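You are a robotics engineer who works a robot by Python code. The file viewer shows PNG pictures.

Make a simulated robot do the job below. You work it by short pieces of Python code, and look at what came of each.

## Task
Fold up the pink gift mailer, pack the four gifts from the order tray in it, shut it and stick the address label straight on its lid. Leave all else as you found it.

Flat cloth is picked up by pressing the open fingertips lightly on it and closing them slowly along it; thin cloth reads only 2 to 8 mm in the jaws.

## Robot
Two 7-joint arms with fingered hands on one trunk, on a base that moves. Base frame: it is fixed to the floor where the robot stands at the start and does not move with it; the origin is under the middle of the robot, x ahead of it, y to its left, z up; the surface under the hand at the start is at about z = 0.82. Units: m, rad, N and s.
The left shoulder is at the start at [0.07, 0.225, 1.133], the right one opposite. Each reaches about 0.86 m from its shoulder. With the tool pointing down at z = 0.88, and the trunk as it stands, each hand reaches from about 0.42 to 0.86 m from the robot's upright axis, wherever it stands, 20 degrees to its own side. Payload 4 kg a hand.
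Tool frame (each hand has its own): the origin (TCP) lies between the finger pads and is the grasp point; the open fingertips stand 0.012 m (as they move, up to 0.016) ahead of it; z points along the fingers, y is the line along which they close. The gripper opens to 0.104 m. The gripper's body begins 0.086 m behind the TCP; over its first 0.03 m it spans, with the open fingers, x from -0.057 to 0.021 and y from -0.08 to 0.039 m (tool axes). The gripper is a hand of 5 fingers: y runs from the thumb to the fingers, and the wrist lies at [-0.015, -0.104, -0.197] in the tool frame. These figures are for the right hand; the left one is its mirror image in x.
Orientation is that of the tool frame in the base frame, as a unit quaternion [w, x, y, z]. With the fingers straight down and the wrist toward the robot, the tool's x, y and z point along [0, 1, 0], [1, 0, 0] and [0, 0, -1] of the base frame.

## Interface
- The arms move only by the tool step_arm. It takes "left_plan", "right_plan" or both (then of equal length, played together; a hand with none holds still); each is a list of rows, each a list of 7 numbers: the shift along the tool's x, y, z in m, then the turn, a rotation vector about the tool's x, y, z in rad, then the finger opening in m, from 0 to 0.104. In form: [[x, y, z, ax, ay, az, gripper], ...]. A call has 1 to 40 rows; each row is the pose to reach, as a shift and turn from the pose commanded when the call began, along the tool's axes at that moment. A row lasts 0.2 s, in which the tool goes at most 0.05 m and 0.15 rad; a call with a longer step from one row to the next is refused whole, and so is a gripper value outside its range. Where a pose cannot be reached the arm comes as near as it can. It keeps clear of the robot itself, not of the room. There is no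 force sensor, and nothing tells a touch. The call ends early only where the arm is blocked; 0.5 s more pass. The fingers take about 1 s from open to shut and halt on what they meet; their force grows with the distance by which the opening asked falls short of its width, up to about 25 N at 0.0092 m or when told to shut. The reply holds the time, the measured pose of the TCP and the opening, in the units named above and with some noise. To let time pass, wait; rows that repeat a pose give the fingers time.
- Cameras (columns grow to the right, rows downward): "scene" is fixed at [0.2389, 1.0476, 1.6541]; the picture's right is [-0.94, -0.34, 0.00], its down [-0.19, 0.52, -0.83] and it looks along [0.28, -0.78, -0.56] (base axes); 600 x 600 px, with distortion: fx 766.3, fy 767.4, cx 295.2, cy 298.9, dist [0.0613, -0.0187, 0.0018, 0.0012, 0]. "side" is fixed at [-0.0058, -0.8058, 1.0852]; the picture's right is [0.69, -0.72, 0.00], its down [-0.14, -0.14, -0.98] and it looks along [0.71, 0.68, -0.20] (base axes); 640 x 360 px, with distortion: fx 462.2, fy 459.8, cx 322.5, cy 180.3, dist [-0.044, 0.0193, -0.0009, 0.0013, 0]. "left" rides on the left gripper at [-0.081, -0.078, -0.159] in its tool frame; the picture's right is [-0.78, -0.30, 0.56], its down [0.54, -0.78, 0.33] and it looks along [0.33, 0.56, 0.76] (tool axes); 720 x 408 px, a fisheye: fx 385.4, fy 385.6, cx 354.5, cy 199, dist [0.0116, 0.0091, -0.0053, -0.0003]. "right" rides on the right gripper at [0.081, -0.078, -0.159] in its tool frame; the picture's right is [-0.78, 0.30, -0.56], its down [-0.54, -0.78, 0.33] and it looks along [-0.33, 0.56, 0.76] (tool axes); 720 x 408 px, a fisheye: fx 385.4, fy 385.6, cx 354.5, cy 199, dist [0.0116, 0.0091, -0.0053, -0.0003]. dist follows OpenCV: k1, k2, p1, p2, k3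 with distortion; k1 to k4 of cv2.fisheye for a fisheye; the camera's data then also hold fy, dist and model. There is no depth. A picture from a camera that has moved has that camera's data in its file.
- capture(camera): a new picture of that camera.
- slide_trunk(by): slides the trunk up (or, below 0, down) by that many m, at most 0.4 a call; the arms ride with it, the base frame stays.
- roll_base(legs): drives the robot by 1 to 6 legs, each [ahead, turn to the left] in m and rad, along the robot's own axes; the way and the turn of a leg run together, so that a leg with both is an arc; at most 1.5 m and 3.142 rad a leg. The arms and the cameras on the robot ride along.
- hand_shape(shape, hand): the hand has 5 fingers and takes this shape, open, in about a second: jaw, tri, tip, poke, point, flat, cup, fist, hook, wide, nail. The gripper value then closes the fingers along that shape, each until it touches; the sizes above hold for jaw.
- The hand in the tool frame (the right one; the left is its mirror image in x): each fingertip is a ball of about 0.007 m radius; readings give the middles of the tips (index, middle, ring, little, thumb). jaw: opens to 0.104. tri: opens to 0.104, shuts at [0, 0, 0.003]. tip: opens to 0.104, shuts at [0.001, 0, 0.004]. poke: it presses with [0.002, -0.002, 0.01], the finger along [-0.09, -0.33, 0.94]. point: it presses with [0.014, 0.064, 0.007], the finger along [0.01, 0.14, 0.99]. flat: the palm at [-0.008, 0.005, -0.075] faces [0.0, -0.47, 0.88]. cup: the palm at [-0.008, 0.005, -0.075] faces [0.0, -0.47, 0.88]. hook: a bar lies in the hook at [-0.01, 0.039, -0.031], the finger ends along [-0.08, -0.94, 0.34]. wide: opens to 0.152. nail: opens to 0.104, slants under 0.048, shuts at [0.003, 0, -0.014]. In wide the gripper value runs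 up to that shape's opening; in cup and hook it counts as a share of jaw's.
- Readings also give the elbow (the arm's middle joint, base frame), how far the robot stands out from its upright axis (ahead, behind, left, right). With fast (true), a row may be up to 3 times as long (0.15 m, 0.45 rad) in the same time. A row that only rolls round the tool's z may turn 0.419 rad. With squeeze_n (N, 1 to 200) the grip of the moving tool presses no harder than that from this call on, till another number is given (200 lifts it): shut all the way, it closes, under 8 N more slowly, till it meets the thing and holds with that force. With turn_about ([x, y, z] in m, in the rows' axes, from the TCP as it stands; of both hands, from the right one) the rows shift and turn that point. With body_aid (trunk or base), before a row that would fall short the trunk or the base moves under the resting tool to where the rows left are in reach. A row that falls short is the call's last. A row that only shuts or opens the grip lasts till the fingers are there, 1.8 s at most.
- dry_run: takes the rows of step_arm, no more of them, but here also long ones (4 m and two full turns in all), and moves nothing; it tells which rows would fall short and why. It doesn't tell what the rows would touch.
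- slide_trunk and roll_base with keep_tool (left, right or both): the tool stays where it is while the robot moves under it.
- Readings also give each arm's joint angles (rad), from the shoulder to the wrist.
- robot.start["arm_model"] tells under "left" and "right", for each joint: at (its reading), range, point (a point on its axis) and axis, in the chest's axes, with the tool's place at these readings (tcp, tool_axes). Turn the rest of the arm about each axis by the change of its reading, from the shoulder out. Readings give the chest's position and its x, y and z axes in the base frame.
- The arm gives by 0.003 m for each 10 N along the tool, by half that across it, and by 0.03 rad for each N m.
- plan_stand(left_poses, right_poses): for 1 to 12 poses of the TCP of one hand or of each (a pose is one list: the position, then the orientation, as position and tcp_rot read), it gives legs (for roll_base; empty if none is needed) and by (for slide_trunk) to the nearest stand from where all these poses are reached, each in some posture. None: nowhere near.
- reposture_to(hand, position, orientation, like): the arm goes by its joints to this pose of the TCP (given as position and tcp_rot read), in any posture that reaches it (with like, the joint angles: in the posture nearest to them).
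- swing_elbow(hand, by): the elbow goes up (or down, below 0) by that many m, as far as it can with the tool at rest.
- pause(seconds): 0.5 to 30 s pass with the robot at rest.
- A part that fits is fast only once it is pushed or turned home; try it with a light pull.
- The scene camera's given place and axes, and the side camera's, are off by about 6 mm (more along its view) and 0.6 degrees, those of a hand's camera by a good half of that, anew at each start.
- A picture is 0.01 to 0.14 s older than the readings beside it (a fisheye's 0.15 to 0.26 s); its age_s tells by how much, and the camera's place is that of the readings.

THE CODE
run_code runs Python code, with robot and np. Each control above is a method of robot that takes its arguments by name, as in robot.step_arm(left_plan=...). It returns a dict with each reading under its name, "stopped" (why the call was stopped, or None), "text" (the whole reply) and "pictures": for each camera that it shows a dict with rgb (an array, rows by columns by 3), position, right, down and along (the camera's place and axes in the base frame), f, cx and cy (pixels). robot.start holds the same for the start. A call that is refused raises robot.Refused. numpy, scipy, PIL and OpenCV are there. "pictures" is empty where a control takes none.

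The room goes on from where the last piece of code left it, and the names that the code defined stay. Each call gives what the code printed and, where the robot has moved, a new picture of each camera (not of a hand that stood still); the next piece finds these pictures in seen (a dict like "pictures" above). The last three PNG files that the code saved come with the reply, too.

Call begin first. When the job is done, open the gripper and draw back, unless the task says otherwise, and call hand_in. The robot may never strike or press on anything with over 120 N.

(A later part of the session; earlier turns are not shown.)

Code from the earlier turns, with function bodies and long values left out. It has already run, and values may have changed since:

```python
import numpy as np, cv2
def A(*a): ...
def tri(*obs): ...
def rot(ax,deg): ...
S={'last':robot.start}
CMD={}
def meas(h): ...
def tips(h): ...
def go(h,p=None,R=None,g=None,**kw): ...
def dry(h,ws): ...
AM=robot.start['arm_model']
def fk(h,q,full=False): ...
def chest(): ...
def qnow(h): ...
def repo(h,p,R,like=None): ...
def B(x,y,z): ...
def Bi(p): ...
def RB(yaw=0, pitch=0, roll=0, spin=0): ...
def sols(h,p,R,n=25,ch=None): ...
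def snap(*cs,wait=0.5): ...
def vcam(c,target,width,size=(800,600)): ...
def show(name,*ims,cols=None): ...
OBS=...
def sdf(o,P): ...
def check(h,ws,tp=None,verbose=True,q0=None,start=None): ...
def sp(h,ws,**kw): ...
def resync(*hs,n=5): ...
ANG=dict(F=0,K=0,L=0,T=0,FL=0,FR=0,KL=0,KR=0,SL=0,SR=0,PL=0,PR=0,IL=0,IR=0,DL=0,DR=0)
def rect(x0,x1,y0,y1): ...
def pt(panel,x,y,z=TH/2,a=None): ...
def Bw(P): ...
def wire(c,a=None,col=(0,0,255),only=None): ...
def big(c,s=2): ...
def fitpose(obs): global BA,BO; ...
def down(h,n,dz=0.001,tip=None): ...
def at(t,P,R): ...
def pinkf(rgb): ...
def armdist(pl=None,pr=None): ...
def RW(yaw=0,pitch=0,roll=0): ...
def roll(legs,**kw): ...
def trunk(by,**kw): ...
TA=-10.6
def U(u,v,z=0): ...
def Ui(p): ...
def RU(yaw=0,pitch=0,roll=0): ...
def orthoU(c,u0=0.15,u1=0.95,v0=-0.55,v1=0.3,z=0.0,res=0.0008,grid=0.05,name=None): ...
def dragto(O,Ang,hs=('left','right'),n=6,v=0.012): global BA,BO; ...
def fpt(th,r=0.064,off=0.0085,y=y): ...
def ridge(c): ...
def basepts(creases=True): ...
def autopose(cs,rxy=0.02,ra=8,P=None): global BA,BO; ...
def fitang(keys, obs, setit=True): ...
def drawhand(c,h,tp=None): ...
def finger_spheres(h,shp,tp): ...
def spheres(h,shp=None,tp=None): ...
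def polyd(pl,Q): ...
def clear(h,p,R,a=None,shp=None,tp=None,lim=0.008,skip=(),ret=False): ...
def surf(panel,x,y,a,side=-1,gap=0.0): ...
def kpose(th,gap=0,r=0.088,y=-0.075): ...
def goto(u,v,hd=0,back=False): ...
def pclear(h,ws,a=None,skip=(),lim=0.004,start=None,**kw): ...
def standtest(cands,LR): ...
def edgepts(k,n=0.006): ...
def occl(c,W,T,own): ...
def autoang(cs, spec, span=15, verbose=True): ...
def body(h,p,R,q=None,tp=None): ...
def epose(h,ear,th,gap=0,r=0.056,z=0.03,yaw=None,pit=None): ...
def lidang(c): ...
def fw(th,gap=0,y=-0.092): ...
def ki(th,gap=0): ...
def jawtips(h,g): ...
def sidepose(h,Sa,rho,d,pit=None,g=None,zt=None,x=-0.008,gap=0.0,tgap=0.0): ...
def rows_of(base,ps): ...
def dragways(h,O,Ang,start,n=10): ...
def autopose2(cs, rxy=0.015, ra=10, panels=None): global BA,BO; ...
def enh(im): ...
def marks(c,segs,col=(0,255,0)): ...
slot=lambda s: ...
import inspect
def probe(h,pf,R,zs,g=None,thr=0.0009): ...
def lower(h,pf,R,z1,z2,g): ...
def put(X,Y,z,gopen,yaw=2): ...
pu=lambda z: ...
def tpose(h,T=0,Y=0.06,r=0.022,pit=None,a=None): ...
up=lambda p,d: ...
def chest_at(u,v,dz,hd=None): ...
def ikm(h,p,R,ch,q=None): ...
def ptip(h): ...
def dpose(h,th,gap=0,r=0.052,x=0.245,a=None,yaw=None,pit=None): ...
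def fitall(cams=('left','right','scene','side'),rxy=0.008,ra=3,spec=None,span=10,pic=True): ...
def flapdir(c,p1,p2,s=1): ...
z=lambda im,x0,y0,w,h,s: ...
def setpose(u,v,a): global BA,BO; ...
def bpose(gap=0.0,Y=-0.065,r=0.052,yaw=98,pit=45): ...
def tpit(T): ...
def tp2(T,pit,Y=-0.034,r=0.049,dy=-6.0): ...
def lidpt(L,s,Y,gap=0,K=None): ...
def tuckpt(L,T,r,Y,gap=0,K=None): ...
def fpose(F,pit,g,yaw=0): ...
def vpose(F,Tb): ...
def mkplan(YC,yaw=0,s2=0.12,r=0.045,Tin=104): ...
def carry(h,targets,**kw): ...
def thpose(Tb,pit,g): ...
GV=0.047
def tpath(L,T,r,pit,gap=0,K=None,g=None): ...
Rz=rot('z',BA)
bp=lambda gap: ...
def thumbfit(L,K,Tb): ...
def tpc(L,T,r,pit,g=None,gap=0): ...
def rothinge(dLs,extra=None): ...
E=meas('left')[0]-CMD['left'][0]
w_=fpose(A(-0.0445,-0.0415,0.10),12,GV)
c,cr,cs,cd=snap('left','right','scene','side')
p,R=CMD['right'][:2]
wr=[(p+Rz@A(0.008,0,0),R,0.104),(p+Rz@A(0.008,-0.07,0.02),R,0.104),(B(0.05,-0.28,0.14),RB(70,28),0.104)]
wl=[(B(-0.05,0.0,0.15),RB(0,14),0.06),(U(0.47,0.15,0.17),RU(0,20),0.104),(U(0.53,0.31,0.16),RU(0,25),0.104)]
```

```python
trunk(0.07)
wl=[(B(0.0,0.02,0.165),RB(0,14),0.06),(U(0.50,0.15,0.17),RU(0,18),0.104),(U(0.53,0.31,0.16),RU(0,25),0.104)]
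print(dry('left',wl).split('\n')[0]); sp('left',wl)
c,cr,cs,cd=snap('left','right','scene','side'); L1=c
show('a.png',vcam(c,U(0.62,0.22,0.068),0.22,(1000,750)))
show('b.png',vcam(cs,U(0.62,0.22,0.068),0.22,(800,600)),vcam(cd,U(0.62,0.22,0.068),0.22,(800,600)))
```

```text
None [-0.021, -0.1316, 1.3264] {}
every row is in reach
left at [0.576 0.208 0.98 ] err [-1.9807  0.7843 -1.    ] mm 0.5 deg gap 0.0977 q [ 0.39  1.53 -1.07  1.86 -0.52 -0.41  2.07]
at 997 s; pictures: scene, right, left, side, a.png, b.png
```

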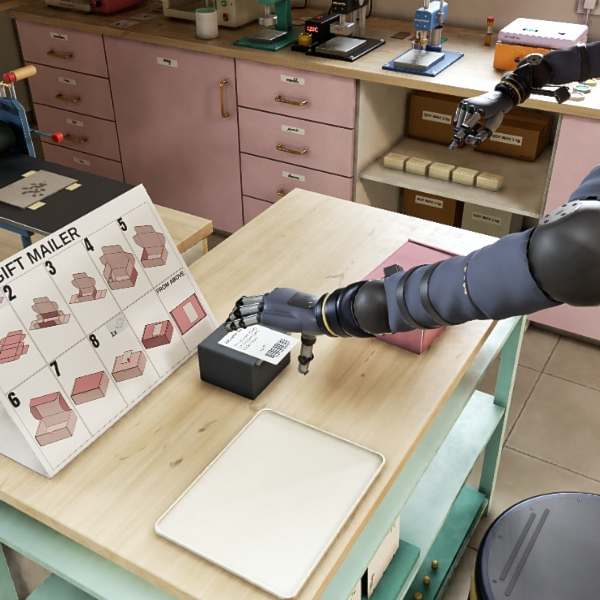

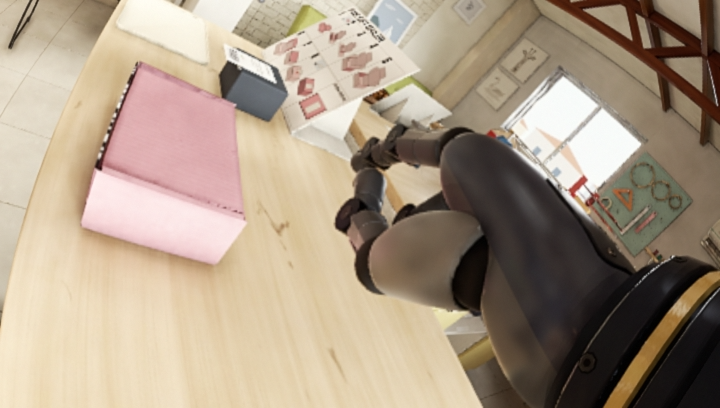

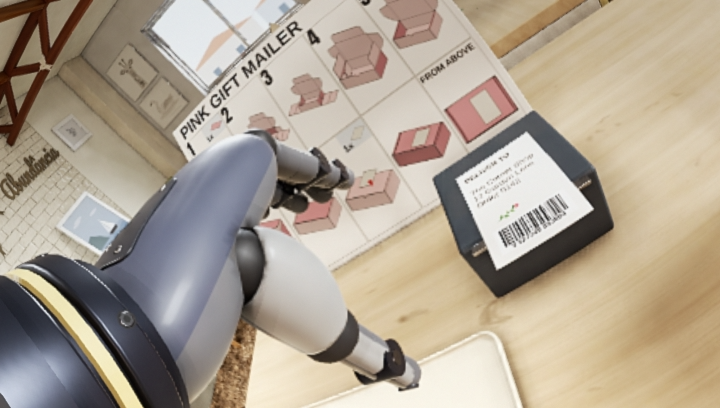

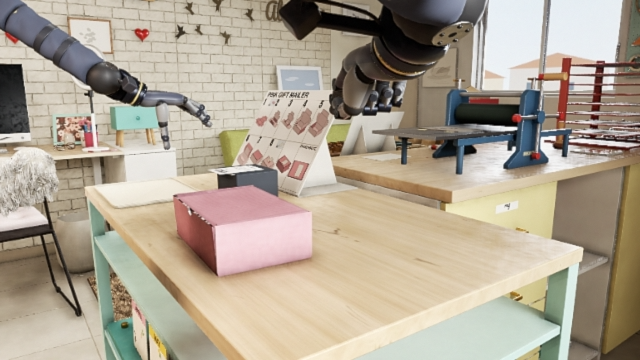

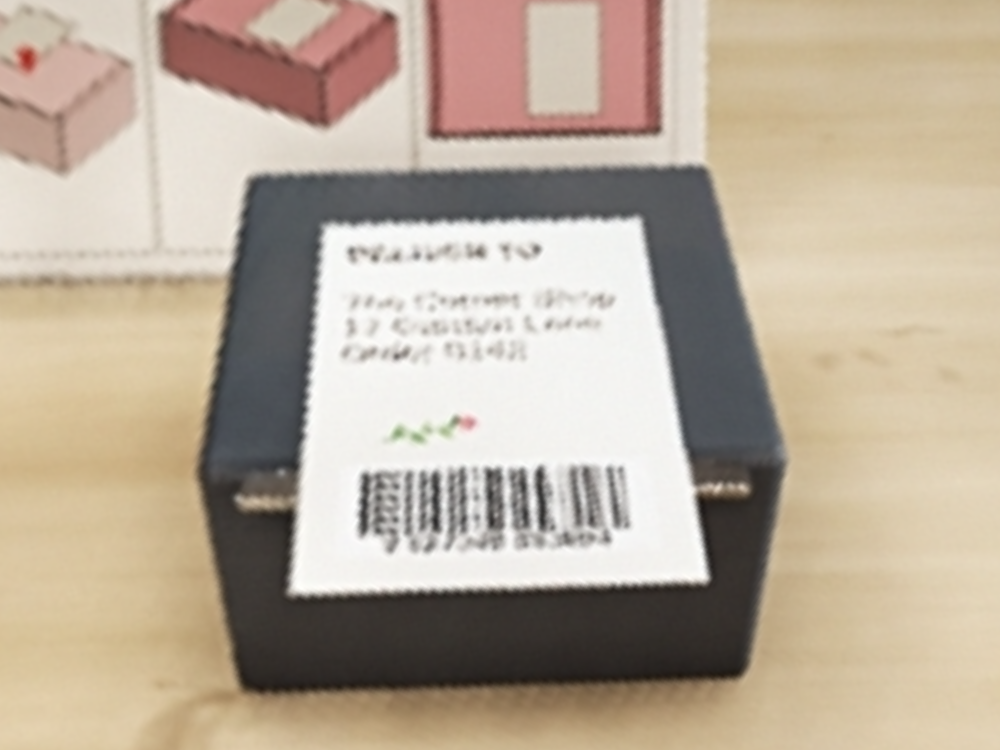

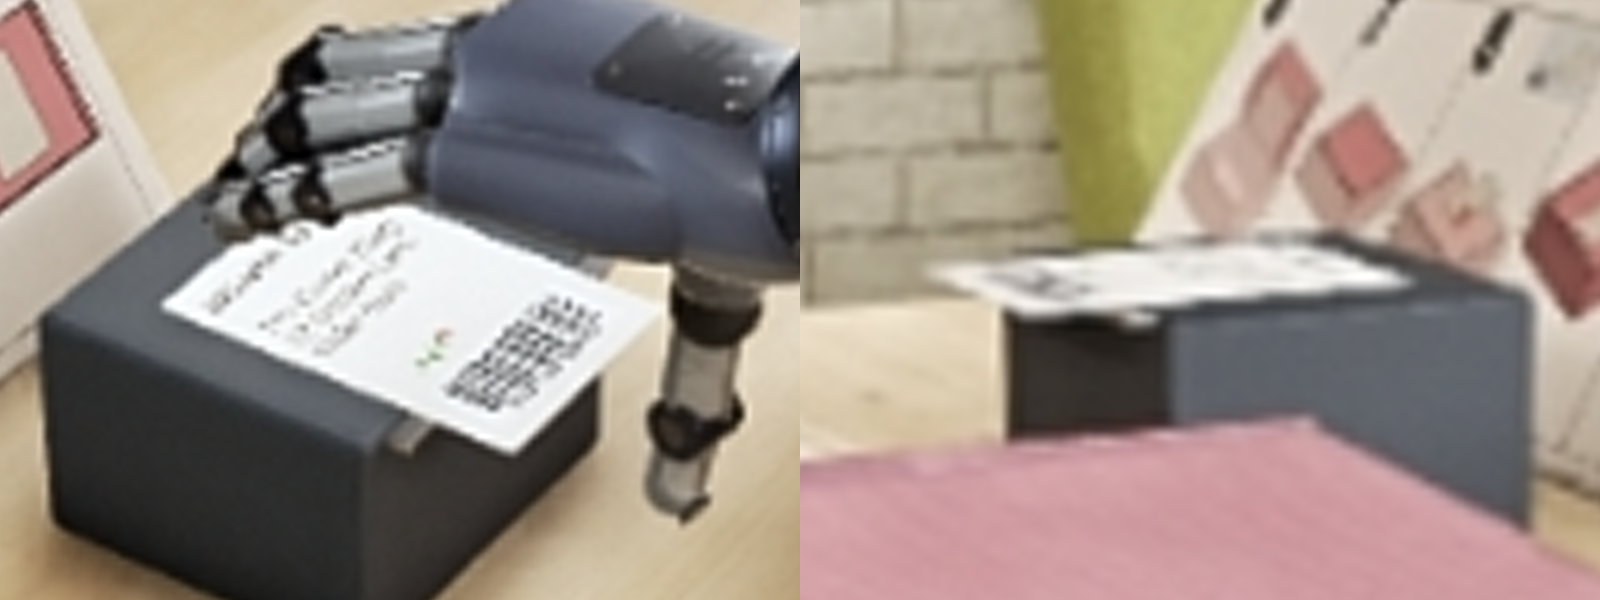

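```python
print(np.round(A(AM['left']['range']),2))
orthoU(L1,0.52,0.72,0.13,0.32,z=0.068,res=0.0002,grid=0.02,name='a.png')
def RP(yaw,tilt,roll=0): return RU(yaw,90-tilt)@rot('z',180+roll)
print(np.round(rot('z',-TA)@RP(0,0),2))
cu=Ui(chest()[0]); print(cu)
for du,dv,dz in [(0,0,0),(-0.1,0,0),(-0.1,0.1,0),(-0.18,0.05,0),(-0.18,0.05,-0.08),(-0.18,0.15,0)]:
    ch=chest_at(cu[0]+du,cu[1]+dv,dz)
    print((du,dv,dz))
    for nm,(p,R) in dict(pr=(U(0.565,0.222,0.068),RP(-1,0)),box=(B(-0.045,0,0.112),RP(-5,20))).items():
        so=sols('left',p,R,n=15,ch=ch)
        print('  ',nm,[(np.round(q,1).tolist(),round(m,2),np.round(Ui(e),2).tolist()) for q,m,e in so[:2]])
```

```text
[[-1.15  2.97]
 [-0.4   2.57]
 [-2.57  2.57]
 [ 0.03  2.51]
 [-2.86  2.86]
 [-2.01  2.01]
 [-3.    3.  ]]
[[-0. -0.  1.]
 [-1. -0.  0.]
 [ 0. -1. -0.]]
[ 0.0033 -0.1332  0.5057]
(0, 0, 0)
   pr [([1.1, 1.1, -2.1, 1.7, -0.5, -0.7, -0.9], np.float64(0.45), [0.25, 0.36, 0.42]), ([0.1, -0.2, 0.7, 1.7, 0.5, -0.9, 2.2], np.float64(0.18), [0.12, 0.03, 0.18])]
   box [([1.2, 0.4, -2.0, 2.1, 0.3, -1.5, -1.1], np.float64(0.38), [0.37, 0.18, 0.37]), ([0.4, 0.5, -1.3, 2.1, -0.0, -1.6, -1.8], np.float64(0.37), [0.23, 0.21, 0.23])]
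(-0.1, 0, 0)
   pr [([0.6, 0.9, -1.1, 1.4, -0.0, -0.4, -1.8], np.float64(1.15), [0.12, 0.33, 0.32]), ([0.9, 0.9, -1.6, 1.4, -0.2, -0.5, -1.3], np.float64(0.93), [0.16, 0.33, 0.37])]
   box [([1.0, 0.5, -1.7, 1.9, 0.4, -1.4, -1.6], np.float64(0.62), [0.24, 0.21, 0.34]), ([1.0, 0.5, -1.7, 1.9, -2.8, 1.4, 1.6], np.float64(0.1), [0.24, 0.21, 0.34])]
(-0.1, 0.1, 0)
   pr [([0.8, 0.8, -1.4, 1.4, -0.1, -0.7, -1.6], np.float64(1.08), [0.17, 0.39, 0.33]), ([0.4, 0.6, -0.8, 1.4, -0.0, -0.7, -2.1], np.float64(0.88), [0.11, 0.36, 0.26])]
   box [([1.2, 0.1, -1.9, 1.7, -2.6, 1.3, 1.8], np.float64(0.28), [0.29, 0.2, 0.38]), ([0.1, -0.3, -0.6, 1.7, 2.7, 1.4, 0.5], np.float64(0.13), [0.03, 0.09, 0.19])]
(-0.18, 0.05, 0)
   pr [([0.9, 0.7, -1.4, 1.0, 0.1, -0.4, -1.7], np.float64(1.0), [0.12, 0.32, 0.33]), ([0.6, 0.6, -0.8, 1.0, 0.2, -0.4, -2.4], np.float64(0.65), [0.09, 0.29, 0.28])]
   box [([1.2, 0.3, -1.7, 1.5, 0.6, -1.2, -1.6], np.float64(0.68), [0.2, 0.2, 0.37]), ([1.0, 0.3, -1.6, 1.5, -2.7, 1.3, 1.4], np.float64(0.19), [0.18, 0.2, 0.34])]
(-0.18, 0.05, -0.08)
   pr [([0.9, 0.8, -1.2, 1.3, 0.3, -0.6, -2.1], np.float64(0.94), [0.11, 0.35, 0.27]), ([0.5, -0.0, 0.4, 1.3, 0.1, -0.9, 2.7], np.float64(0.27), [0.07, 0.12, 0.14])]
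   box [([1.0, 0.3, -1.3, 1.7, 0.5, -1.5, -1.9], np.float64(0.5), [0.17, 0.2, 0.24]), ([0.9, 0.3, -1.3, 1.7, -2.7, 1.5, 1.2], np.float64(0.16), [0.17, 0.2, 0.24])]
(-0.18, 0.15, 0)
   pr [([0.8, 0.5, -1.3, 1.1, 0.0, -0.6, -1.8], np.float64(0.89), [0.14, 0.37, 0.31]), ([0.5, -0.3, 0.5, 1.1, -0.1, -0.6, 2.7], np.float64(0.15), [0.07, 0.16, 0.23])]
   box [([1.2, -0.0, -1.8, 1.3, 0.6, -1.2, -1.6], np.float64(0.38), [0.2, 0.2, 0.37]), ([1.2, -0.0, -1.8, 1.3, -2.5, 1.2, 1.5], np.float64(0.34), [0.2, 0.2, 0.37])]
at 997 s; pictures: a.png
```

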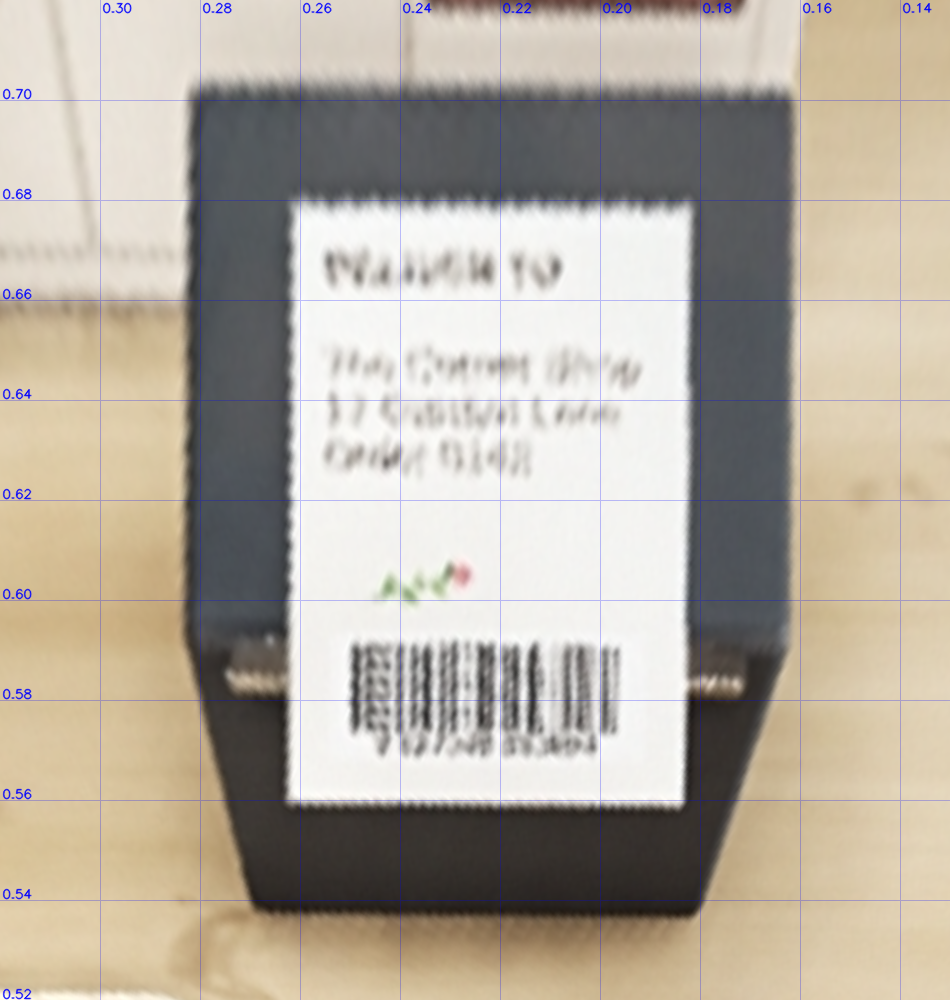

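```python
go('left',U(0.55,0.27,0.24),RU(0,35),0.04)
roll([[-0.10,0]])
print(Ui(meas('left')[0]),Ui(meas('right')[0]))
for sgn in (1,-1):
    ws=[(U(0.48,0.24,0.24),RU(0,50),0.03)]+[(U(0.48,0.24,0.24-0.015*i),RU(0,50+8*i)@rot('z',sgn*45*i),0.03) for i in (1,2,3,4)]
    check('left',ws); print(sgn,dry('left',ws).split('\n')[0])
```

```text
left at [0.5885 0.1631 1.061 ] err [-1.7813 -1.1193  0.    ] mm 0.3 deg gap 0.0476 q [ 0.43  1.58 -1.01  2.04 -0.5  -0.57  2.03]
None [-0.1175, -0.1106, -0.238] {}
[0.4499 0.2738 0.2383] [ 0.3876 -0.3754  0.2094]
left check: ikerr 0.0077 (first 3) jointmargin 0.02 qend [ 1.33  1.3  -1.95  1.95 -2.84  0.67  1.46] {} 
1 left hand would fall short: row 5 (row 5: the arm would meet the robot's body; short by 0.007 m and 2.356 rad; another posture of the arm reaches the last pose; with body_aid the robot looks for a place from which the rows are in reach)
left check: ikerr 0.0002 (first None) jointmargin 0.02 qend [ 0.04  0.22  0.31  1.95  0.35 -1.27  2.98] {} 
-1 every row is in reach
at 1002 s; pictures: scene, right, left, side
```

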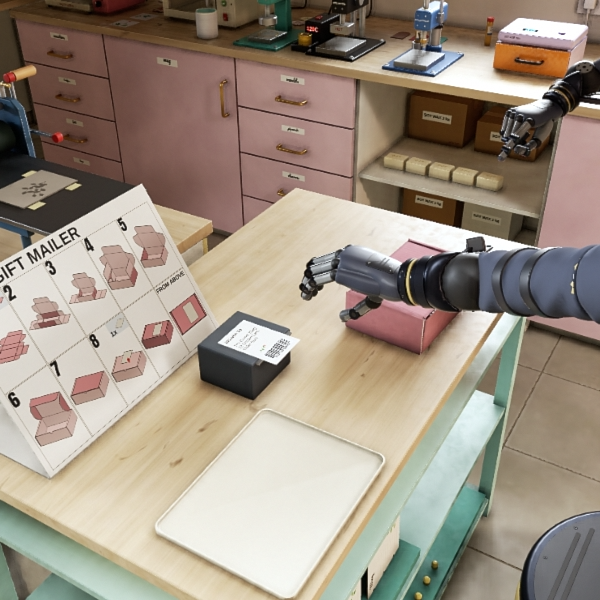

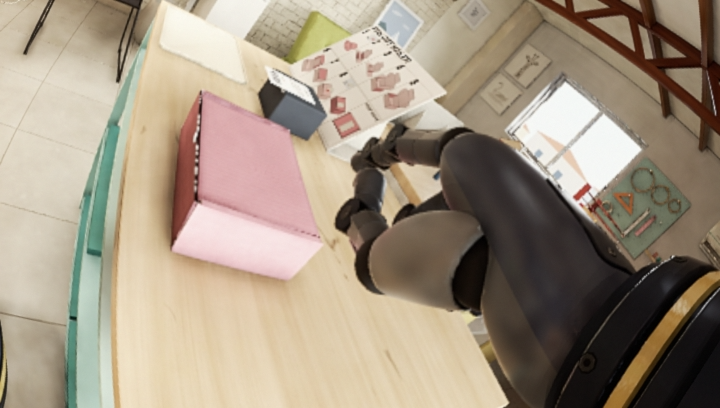

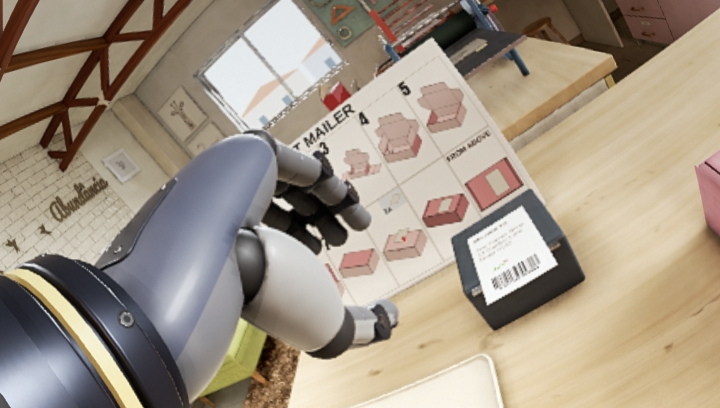

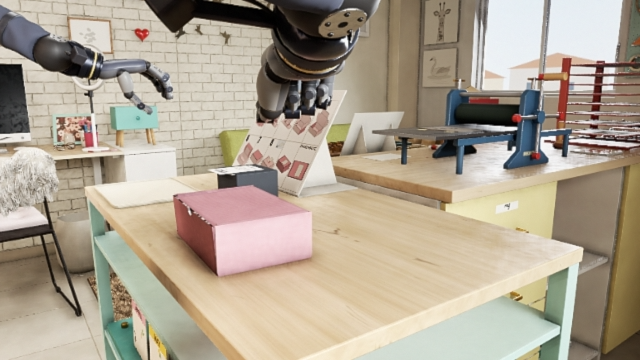

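```python
pt_,Rt=U(0.50,0.24,0.22),RP(0,8)
qt,e,m=ikm('left',pt_,Rt,None,A(0.8,1.0,-1.4,1.7,0,-0.8,-1.5)); print(np.round(qt,2),e,m)
q0=qnow('left'); c0,C0=chest()
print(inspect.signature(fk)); r_=fk('left',q0); print([np.shape(x) for x in r_])
for s in np.linspace(0,1,11):
    q=q0+(qt-q0)*s; r_=fk('left',q); p=c0+C0@r_[0]; R=C0@r_[1]
    bd=body('left',p,R,q); d={k:min(sdf(OBS[k],P)-r for P,r,n in bd) for k in OBS} if False else None
    Ps=np.array([Ui(b[0]) for b in bd]); rs=np.array([b[1] for b in bd])
    print(round(s,1),np.round(Ui(p),3),'zmin',round((Ps[:,2]-rs).min(),3),'umax',round((Ps[:,0]+rs).max(),3),'vmin',round((Ps[:,1]-rs).min(),3))
```

```text
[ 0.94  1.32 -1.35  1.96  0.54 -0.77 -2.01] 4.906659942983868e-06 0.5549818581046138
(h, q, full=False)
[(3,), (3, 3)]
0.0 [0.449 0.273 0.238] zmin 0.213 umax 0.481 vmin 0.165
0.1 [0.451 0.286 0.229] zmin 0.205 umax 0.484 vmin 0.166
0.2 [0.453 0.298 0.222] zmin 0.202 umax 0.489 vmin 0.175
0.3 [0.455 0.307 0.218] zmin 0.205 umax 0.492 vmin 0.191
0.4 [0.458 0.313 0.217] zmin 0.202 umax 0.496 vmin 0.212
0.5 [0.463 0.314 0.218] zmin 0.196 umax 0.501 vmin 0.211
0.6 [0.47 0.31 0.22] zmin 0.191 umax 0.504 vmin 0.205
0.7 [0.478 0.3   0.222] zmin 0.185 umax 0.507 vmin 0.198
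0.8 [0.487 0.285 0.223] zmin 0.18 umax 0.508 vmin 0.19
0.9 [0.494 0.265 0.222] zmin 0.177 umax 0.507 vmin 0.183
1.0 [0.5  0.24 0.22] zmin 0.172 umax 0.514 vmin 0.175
at 1002 s; pictures: none, as the robot has not moved
```

```python
repo('left',pt_,Rt,like=qt)
go('left',None,None,0.028)
resync('left',n=1)
ws=[(U(0.50,0.2225,0.12),RP(-0.5,3),0.028),(U(0.52,0.2225,0.075),RP(-0.5,2),0.028)]
sp('left',ws,v=0.02)
c,cs,cd=snap('left','scene','side'); L2=c
print(Ui(tips('left')))
show('a.png',vcam(c,U(0.59,0.22,0.068),0.2,(1000,750)))
```

```text
left at [0.5363 0.1429 1.0408] err [ 0.684  -1.0288 -0.2   ] mm 0.2 deg gap 0.0407 q [ 0.94  1.32 -1.35  1.96  0.54 -0.77 -2.02]
left at [0.5362 0.1429 1.0408] err [ 0.584  -1.0288 -0.2   ] mm 0.2 deg gap 0.0285 q [ 0.94  1.32 -1.35  1.96  0.54 -0.77 -2.02]
left at [0.5362 0.1429 1.0408] err [ 0.584  -1.0288 -0.2   ] mm 0.2 deg gap 0.0278 q [ 0.94  1.32 -1.35  1.96  0.54 -0.77 -2.02]
left at [0.5522 0.1242 0.8961] err [0.1444 1.1516 0.1   ] mm 0.4 deg gap 0.0278 q [ 0.62  1.02 -1.31  1.57 -0.09 -0.56 -1.6 ]
[[0.5237 0.2297 0.0543]
 [0.5232 0.2129 0.054 ]
 [0.5188 0.1963 0.0528]
 [0.5066 0.1823 0.0523]
 [0.5239 0.2235 0.0981]]
at 1011 s; pictures: scene, left, side, a.png
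```

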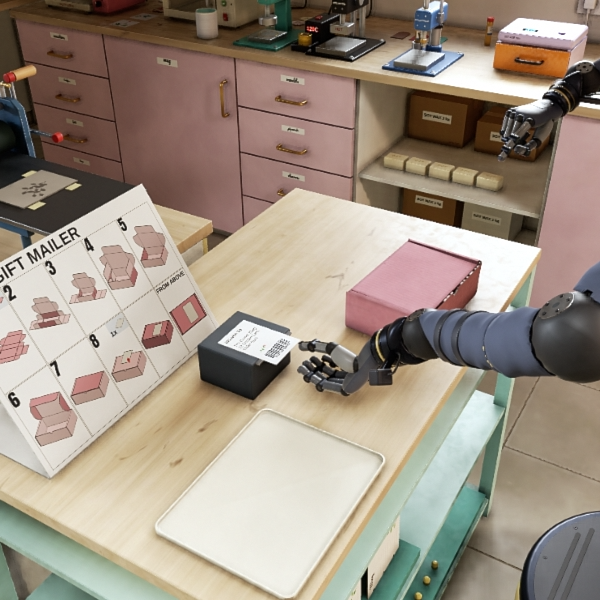

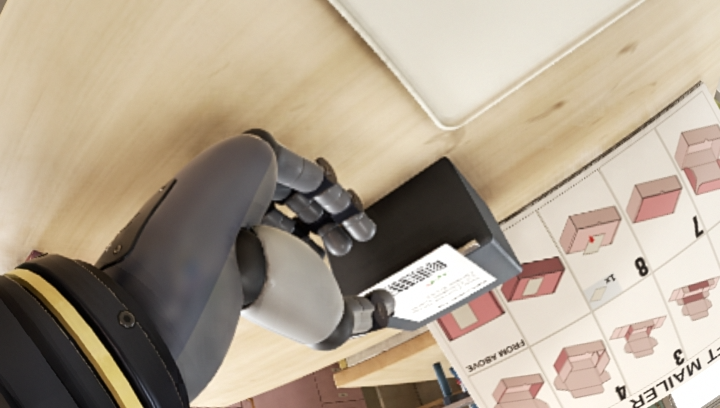

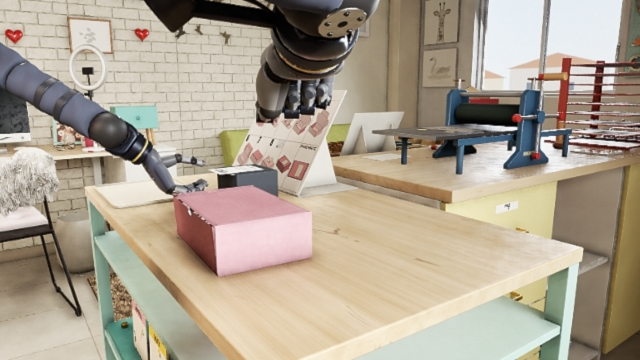

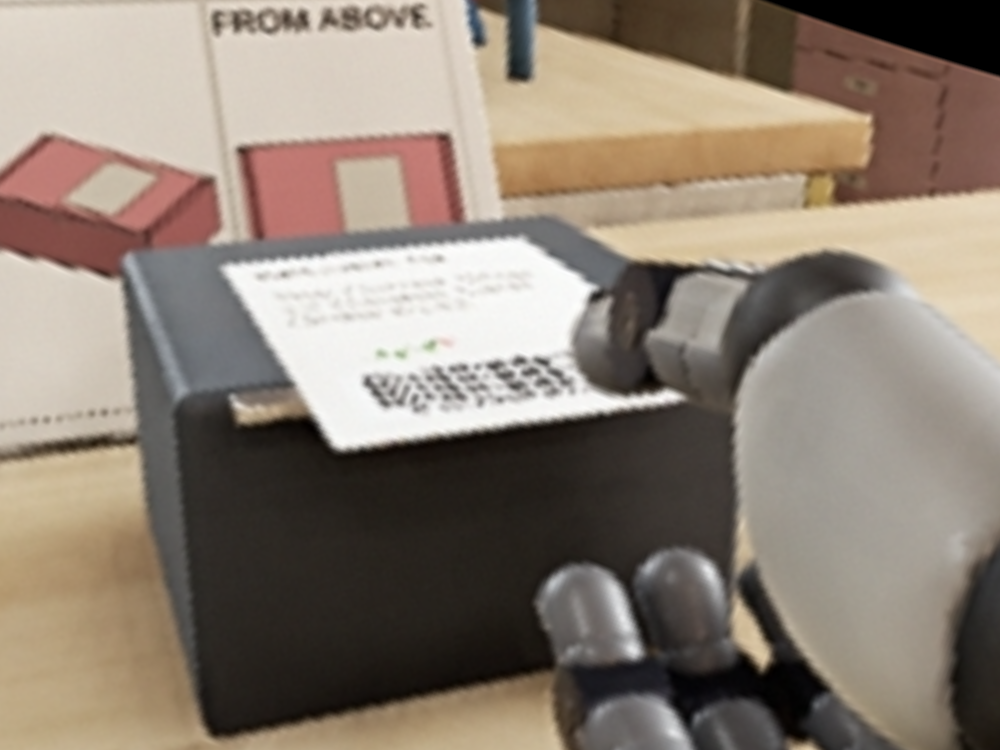

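```python
V1=vcam(L1,U(0.62,0.22,0.068),0.22,(1000,750)); V2=vcam(L2,U(0.59,0.22,0.068),0.2,(1000,750))
for n,a,b in [('FL',(322,222),(221,264)),('FR',(640,216),(526,236)),('NL',(288,596),(334,451))]:
    r_=tri((V1,*a),(V2,*b)); print(n,r_ if not isinstance(r_,tuple) else (Ui(r_[0]),r_[1:]), Ui(r_) if not isinstance(r_,tuple) else '')
print('bar',Ui(tri((V1,237,500),(V2,237,415))[0]) if isinstance(r_,tuple) else Ui(tri((V1,237,500),(V2,237,415))))
```

```text
FL (array([0.6737, 0.2612, 0.0727]), ([0.0001, 0.0001],)) 
FR (array([0.6709, 0.1829, 0.0735]), ([0.0004, 0.0004],)) 
NL (array([0.5558, 0.2621, 0.0721]), ([0.0001, 0.0001],)) 
bar [0.5824 0.2738 0.0701]
at 1011 s; pictures: none, as the robot has not moved
```

```python
Rg=RP(-0.5,0)
tgt=U(0.5655,0.2225,0.073)
sp('left',[(U(0.535,0.2225,0.073),Rg,0.022),(tgt,Rg,0.022)],v=0.008,force=True)
S['last']=robot.pause(seconds=0.5); e=meas('left')[0]-tgt; print(e)
go('left',CMD['left'][0]-e*0.8,quiet=True)
c,cs,cd=snap('left','scene','side'); L3=c
print(Ui(tips('left')))
show('a.png',vcam(c,U(0.58,0.22,0.07),0.16,(1000,750)))
show('b.png',vcam(cs,U(0.58,0.22,0.068),0.2,(700,525)),vcam(cd,U(0.58,0.22,0.068),0.2,(700,525)))
```

```text
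left check: ikerr 0.0000 (first None) jointmargin 1.01 qend [ 0.7   0.92 -1.32  1.39 -0.07 -0.49 -1.64] {('table', 'body'): (0.0228, 'f2pip', 0), ('printer', 'body'): (0.0208, 'f1pip', 1), ('printer', 'tip'): (-0.0166, 'tip0', 1)} BAD
left at [0.5967 0.1157 0.895 ] err [-0.0791  1.0214  1.    ] mm 0.0 deg gap 0.0235 q [ 0.7   0.92 -1.32  1.4  -0.06 -0.48 -1.64]
[-0.0004  0.0011  0.0009]
[[0.5702 0.2307 0.056 ]
 [0.57   0.212  0.0545]
 [0.5668 0.1952 0.0548]
 [0.5535 0.1808 0.0522]
 [0.569  0.2233 0.0934]]
at 1015 s; pictures: scene, left, side, a.png, b.png
```

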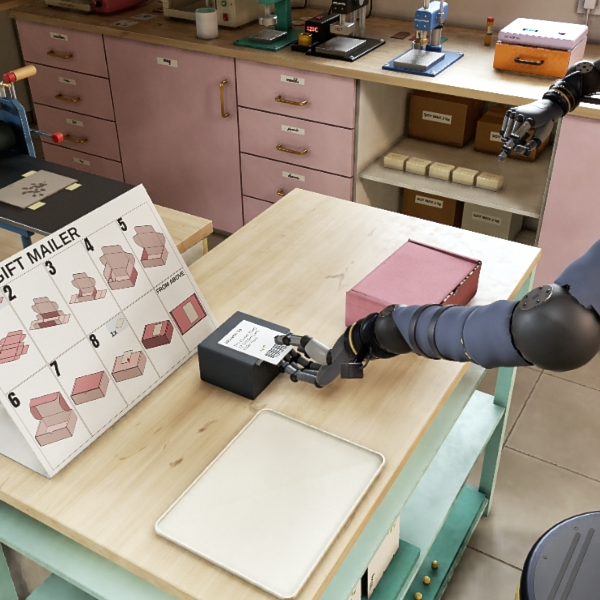

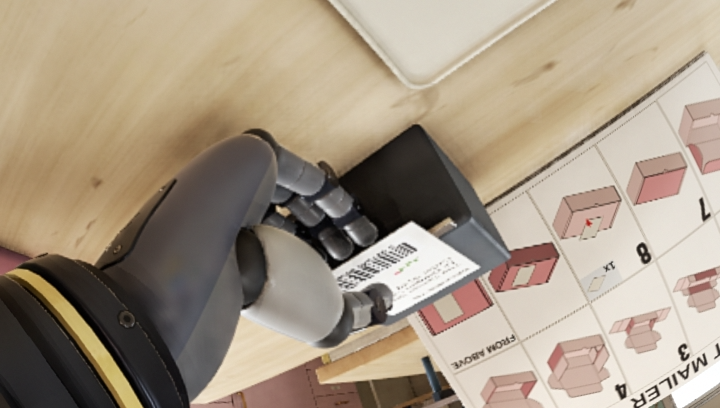

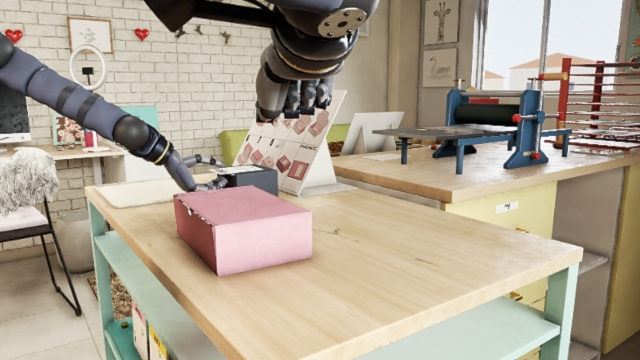

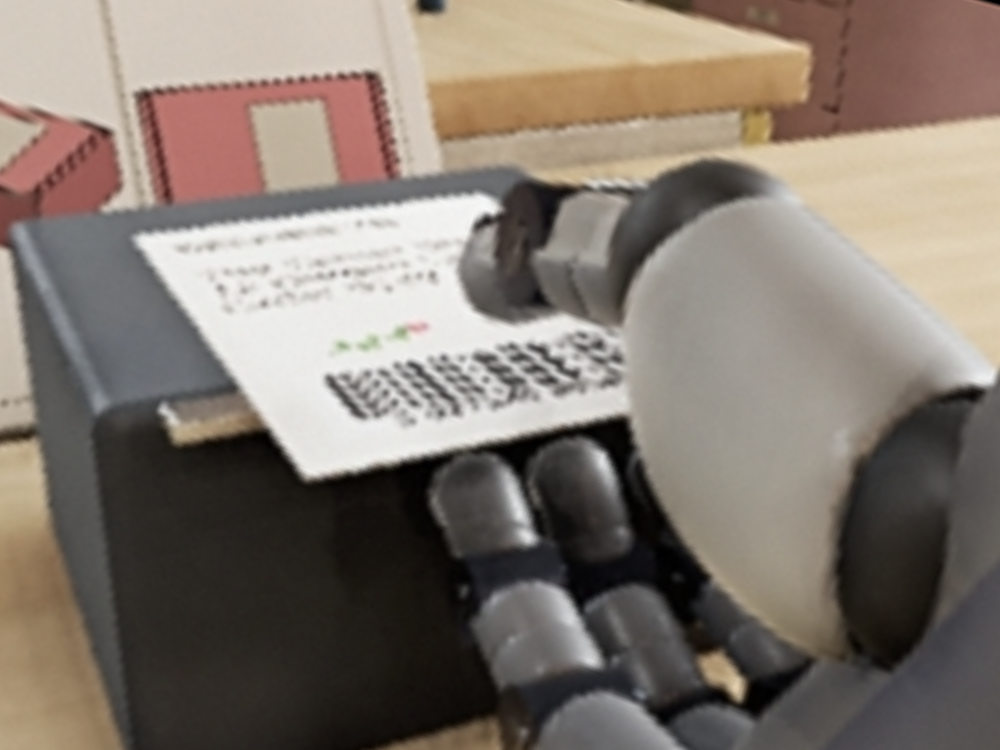

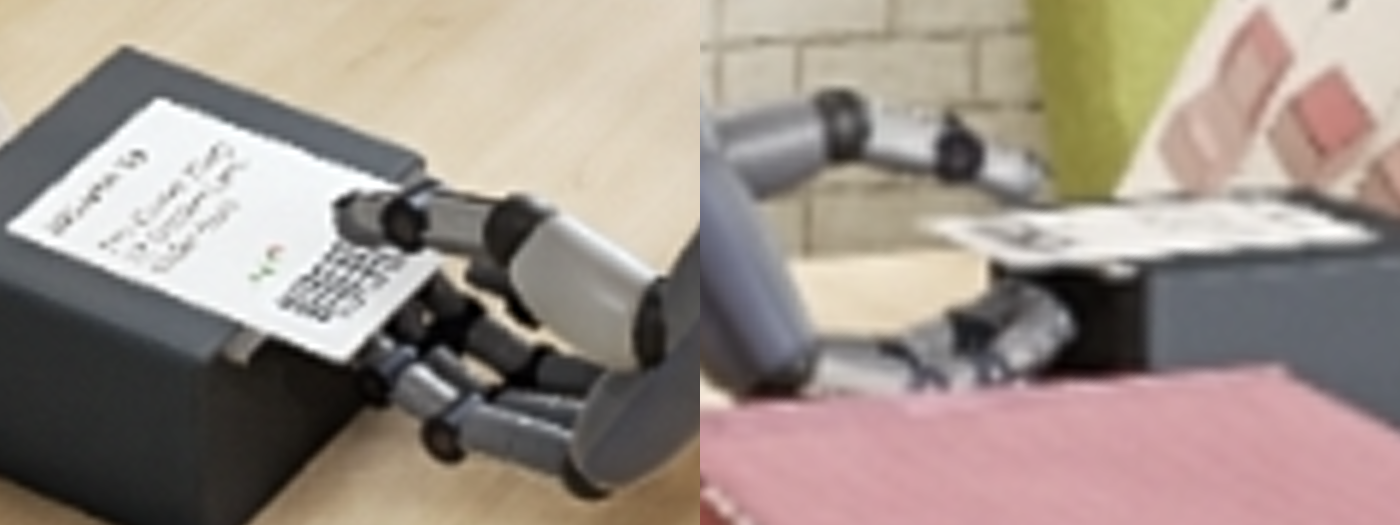

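```python
go('left',None,None,0.008,squeeze_n=10); go('left',None,None,0.0,squeeze_n=10); S['last']=robot.pause(seconds=0.7)
print(Ui(tips('left')),S['last']['left_finger_gap'])
c,cs,cd=snap('left','scene','side'); i1=vcam(c,U(0.60,0.22,0.07),0.18,(700,525)); i2=vcam(cd,U(0.60,0.22,0.08),0.22,(700,525))
go('left',CMD['left'][0]+A(0,0,0.015),v=0.004)
c,cs,cd=snap('left','scene','side')
show('a.png',i1,i2,vcam(c,U(0.60,0.22,0.085),0.18,(700,525)),vcam(cd,U(0.60,0.22,0.08),0.22,(700,525)),cols=2)
```

```text
left at [0.5978 0.1153 0.8949] err [0.7176 1.5185 1.62  ] mm 0.2 deg gap 0.0073 q [ 0.7   0.92 -1.32  1.39 -0.06 -0.48 -1.64]
left at [0.5979 0.1151 0.8954] err [0.8176 1.3185 2.12  ] mm 0.1 deg gap 0.0022 q [ 0.7   0.92 -1.32  1.39 -0.06 -0.48 -1.64]
[[0.5695 0.2293 0.0705]
 [0.5701 0.2127 0.0682]
 [0.5659 0.1958 0.0699]
 [0.5541 0.1809 0.0701]
 [0.5687 0.2235 0.081 ]] 0.0003
left at [0.5985 0.1156 0.9069] err [ 1.4176  1.8185 -1.38  ] mm 0.3 deg gap 0.0019 q [ 0.72  0.95 -1.34  1.44 -0.02 -0.5  -1.66]
at 1020 s; pictures: scene, left, side, a.png
```

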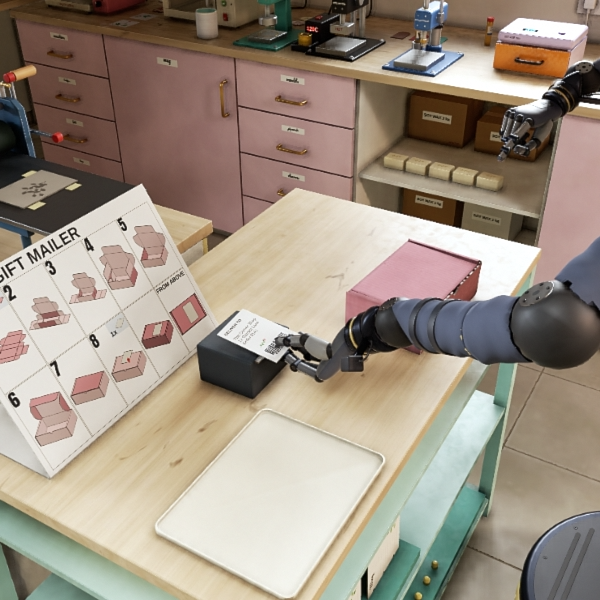

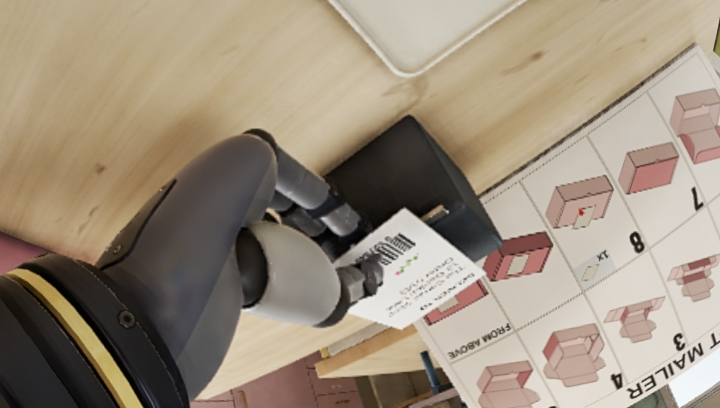

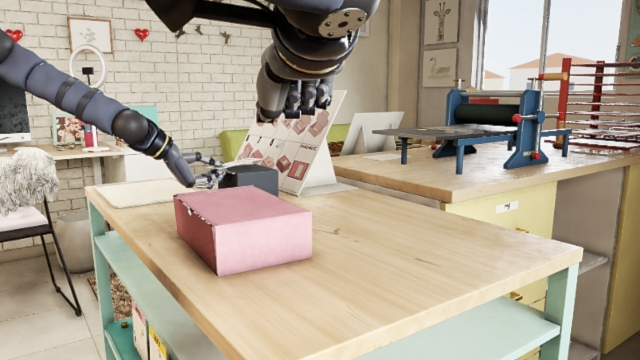

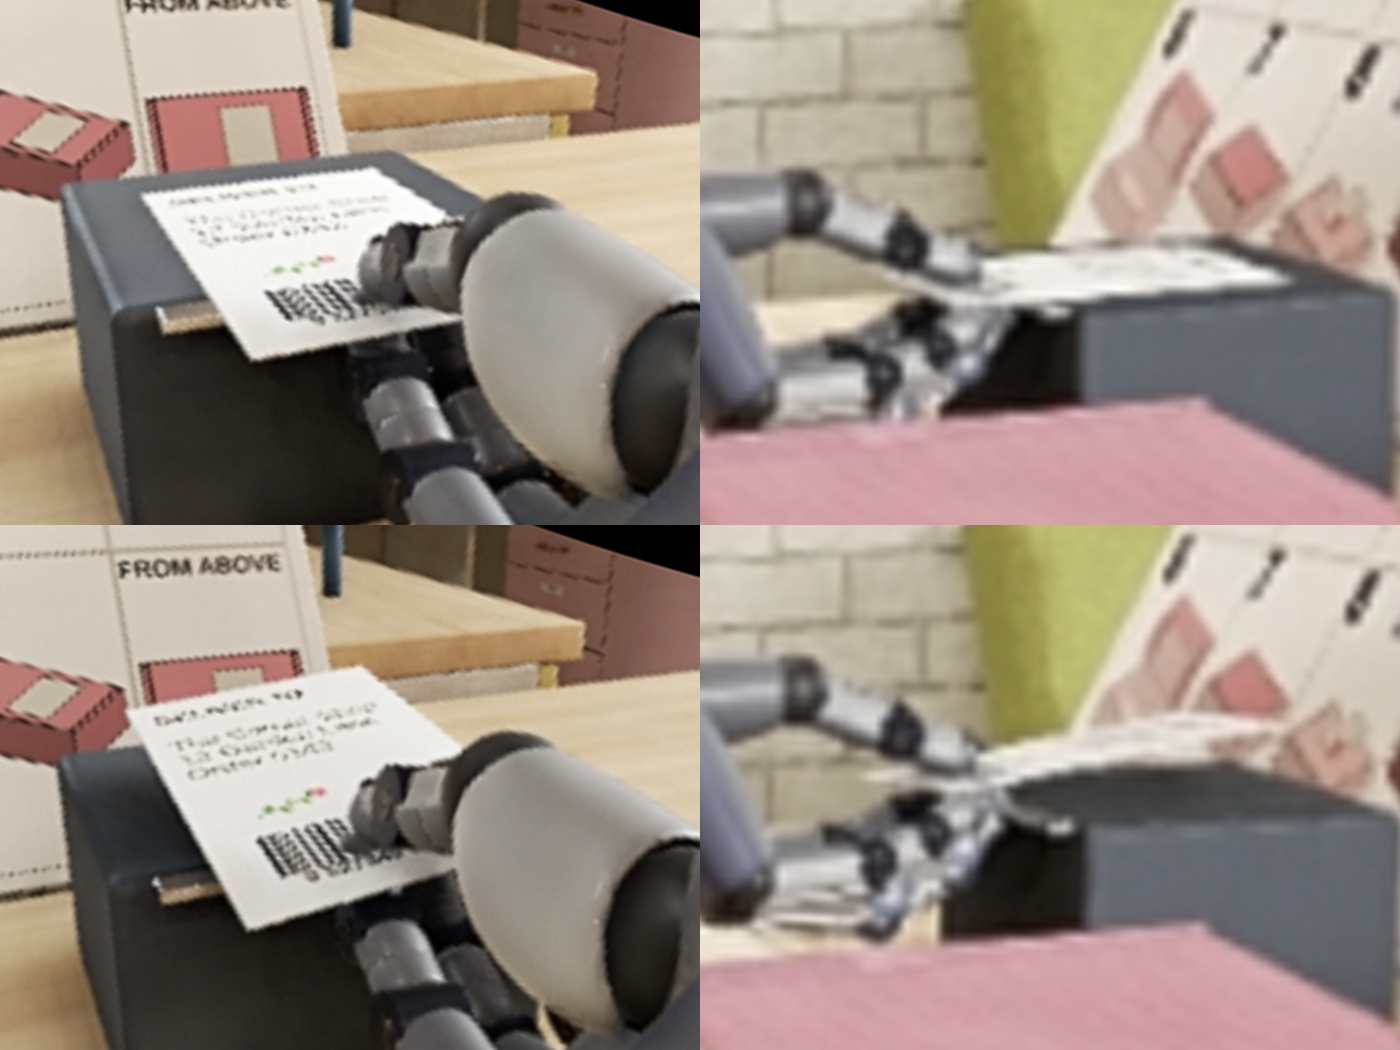

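```python
def RPB(yaw,tilt,roll=0): return RB(yaw,90-tilt)@rot('z',180+roll)
ws=[(U(0.555,0.222,0.125),RP(-0.5,3),0.0),(U(0.50,0.15,0.16),RP(-2,8),0.0),(B(-0.05,0,0.16),RPB(0,15),0.0)]
print(dry('left',ws).split('\n')[0])
go('left',*ws[0],v=0.012); sp('left',ws[1:],v=0.02)
wr=[(B(0.04,-0.22,0.17),RB(60,25),0.104)]
print(pclear('right',wr,a=ANG),armdist(None,wr[0][:2])); sp('right',wr)
c,cr,cs,cd=snap('left','right','scene','side')
autopose2([c,cr,cs],0.006,2,panels=['base','F','SL','SR','L'])
TG=B(0.0,0,0.14)
VL=vcam(c,TG,0.2,(800,600)); VR=vcam(cr,TG,0.2,(800,600)); VS=vcam(cs,TG,0.2,(800,600)); VD=vcam(cd,TG,0.2,(800,600))
show('a.png',VL,VR,VS,VD,cols=2)
```

```text
every row is in reach
left at [0.5866 0.1169 0.9456] err [ 0.2337  0.7814 -0.4   ] mm 0.5 deg gap 0.0004 q [ 0.82  1.04 -1.4   1.59  0.16 -0.59 -1.77]
left at [ 0.3879 -0.1646  0.9807] err [-0.7164  0.2394 -0.3   ] mm 0.7 deg gap 0.0002 q [ 0.86  0.48 -1.48  2.02  0.23 -1.53 -1.7 ]
9 (0.161, 'tip3', 'tip0')
right at [ 0.4127 -0.4002  0.9917] err [-1.618   0.9431  0.7   ] mm 0.2 deg gap 0.096 q [ 0.89  0.92 -1.22  1.55  2.03 -0.47 -1.  ]
pose moved [0.1 2.7] mm 0.9 deg score 6.67 (median 5.00) u,v [ 0.4625 -0.0926] rel table -4.5
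at 1027 s; pictures: scene, right, left, side, a.png
```

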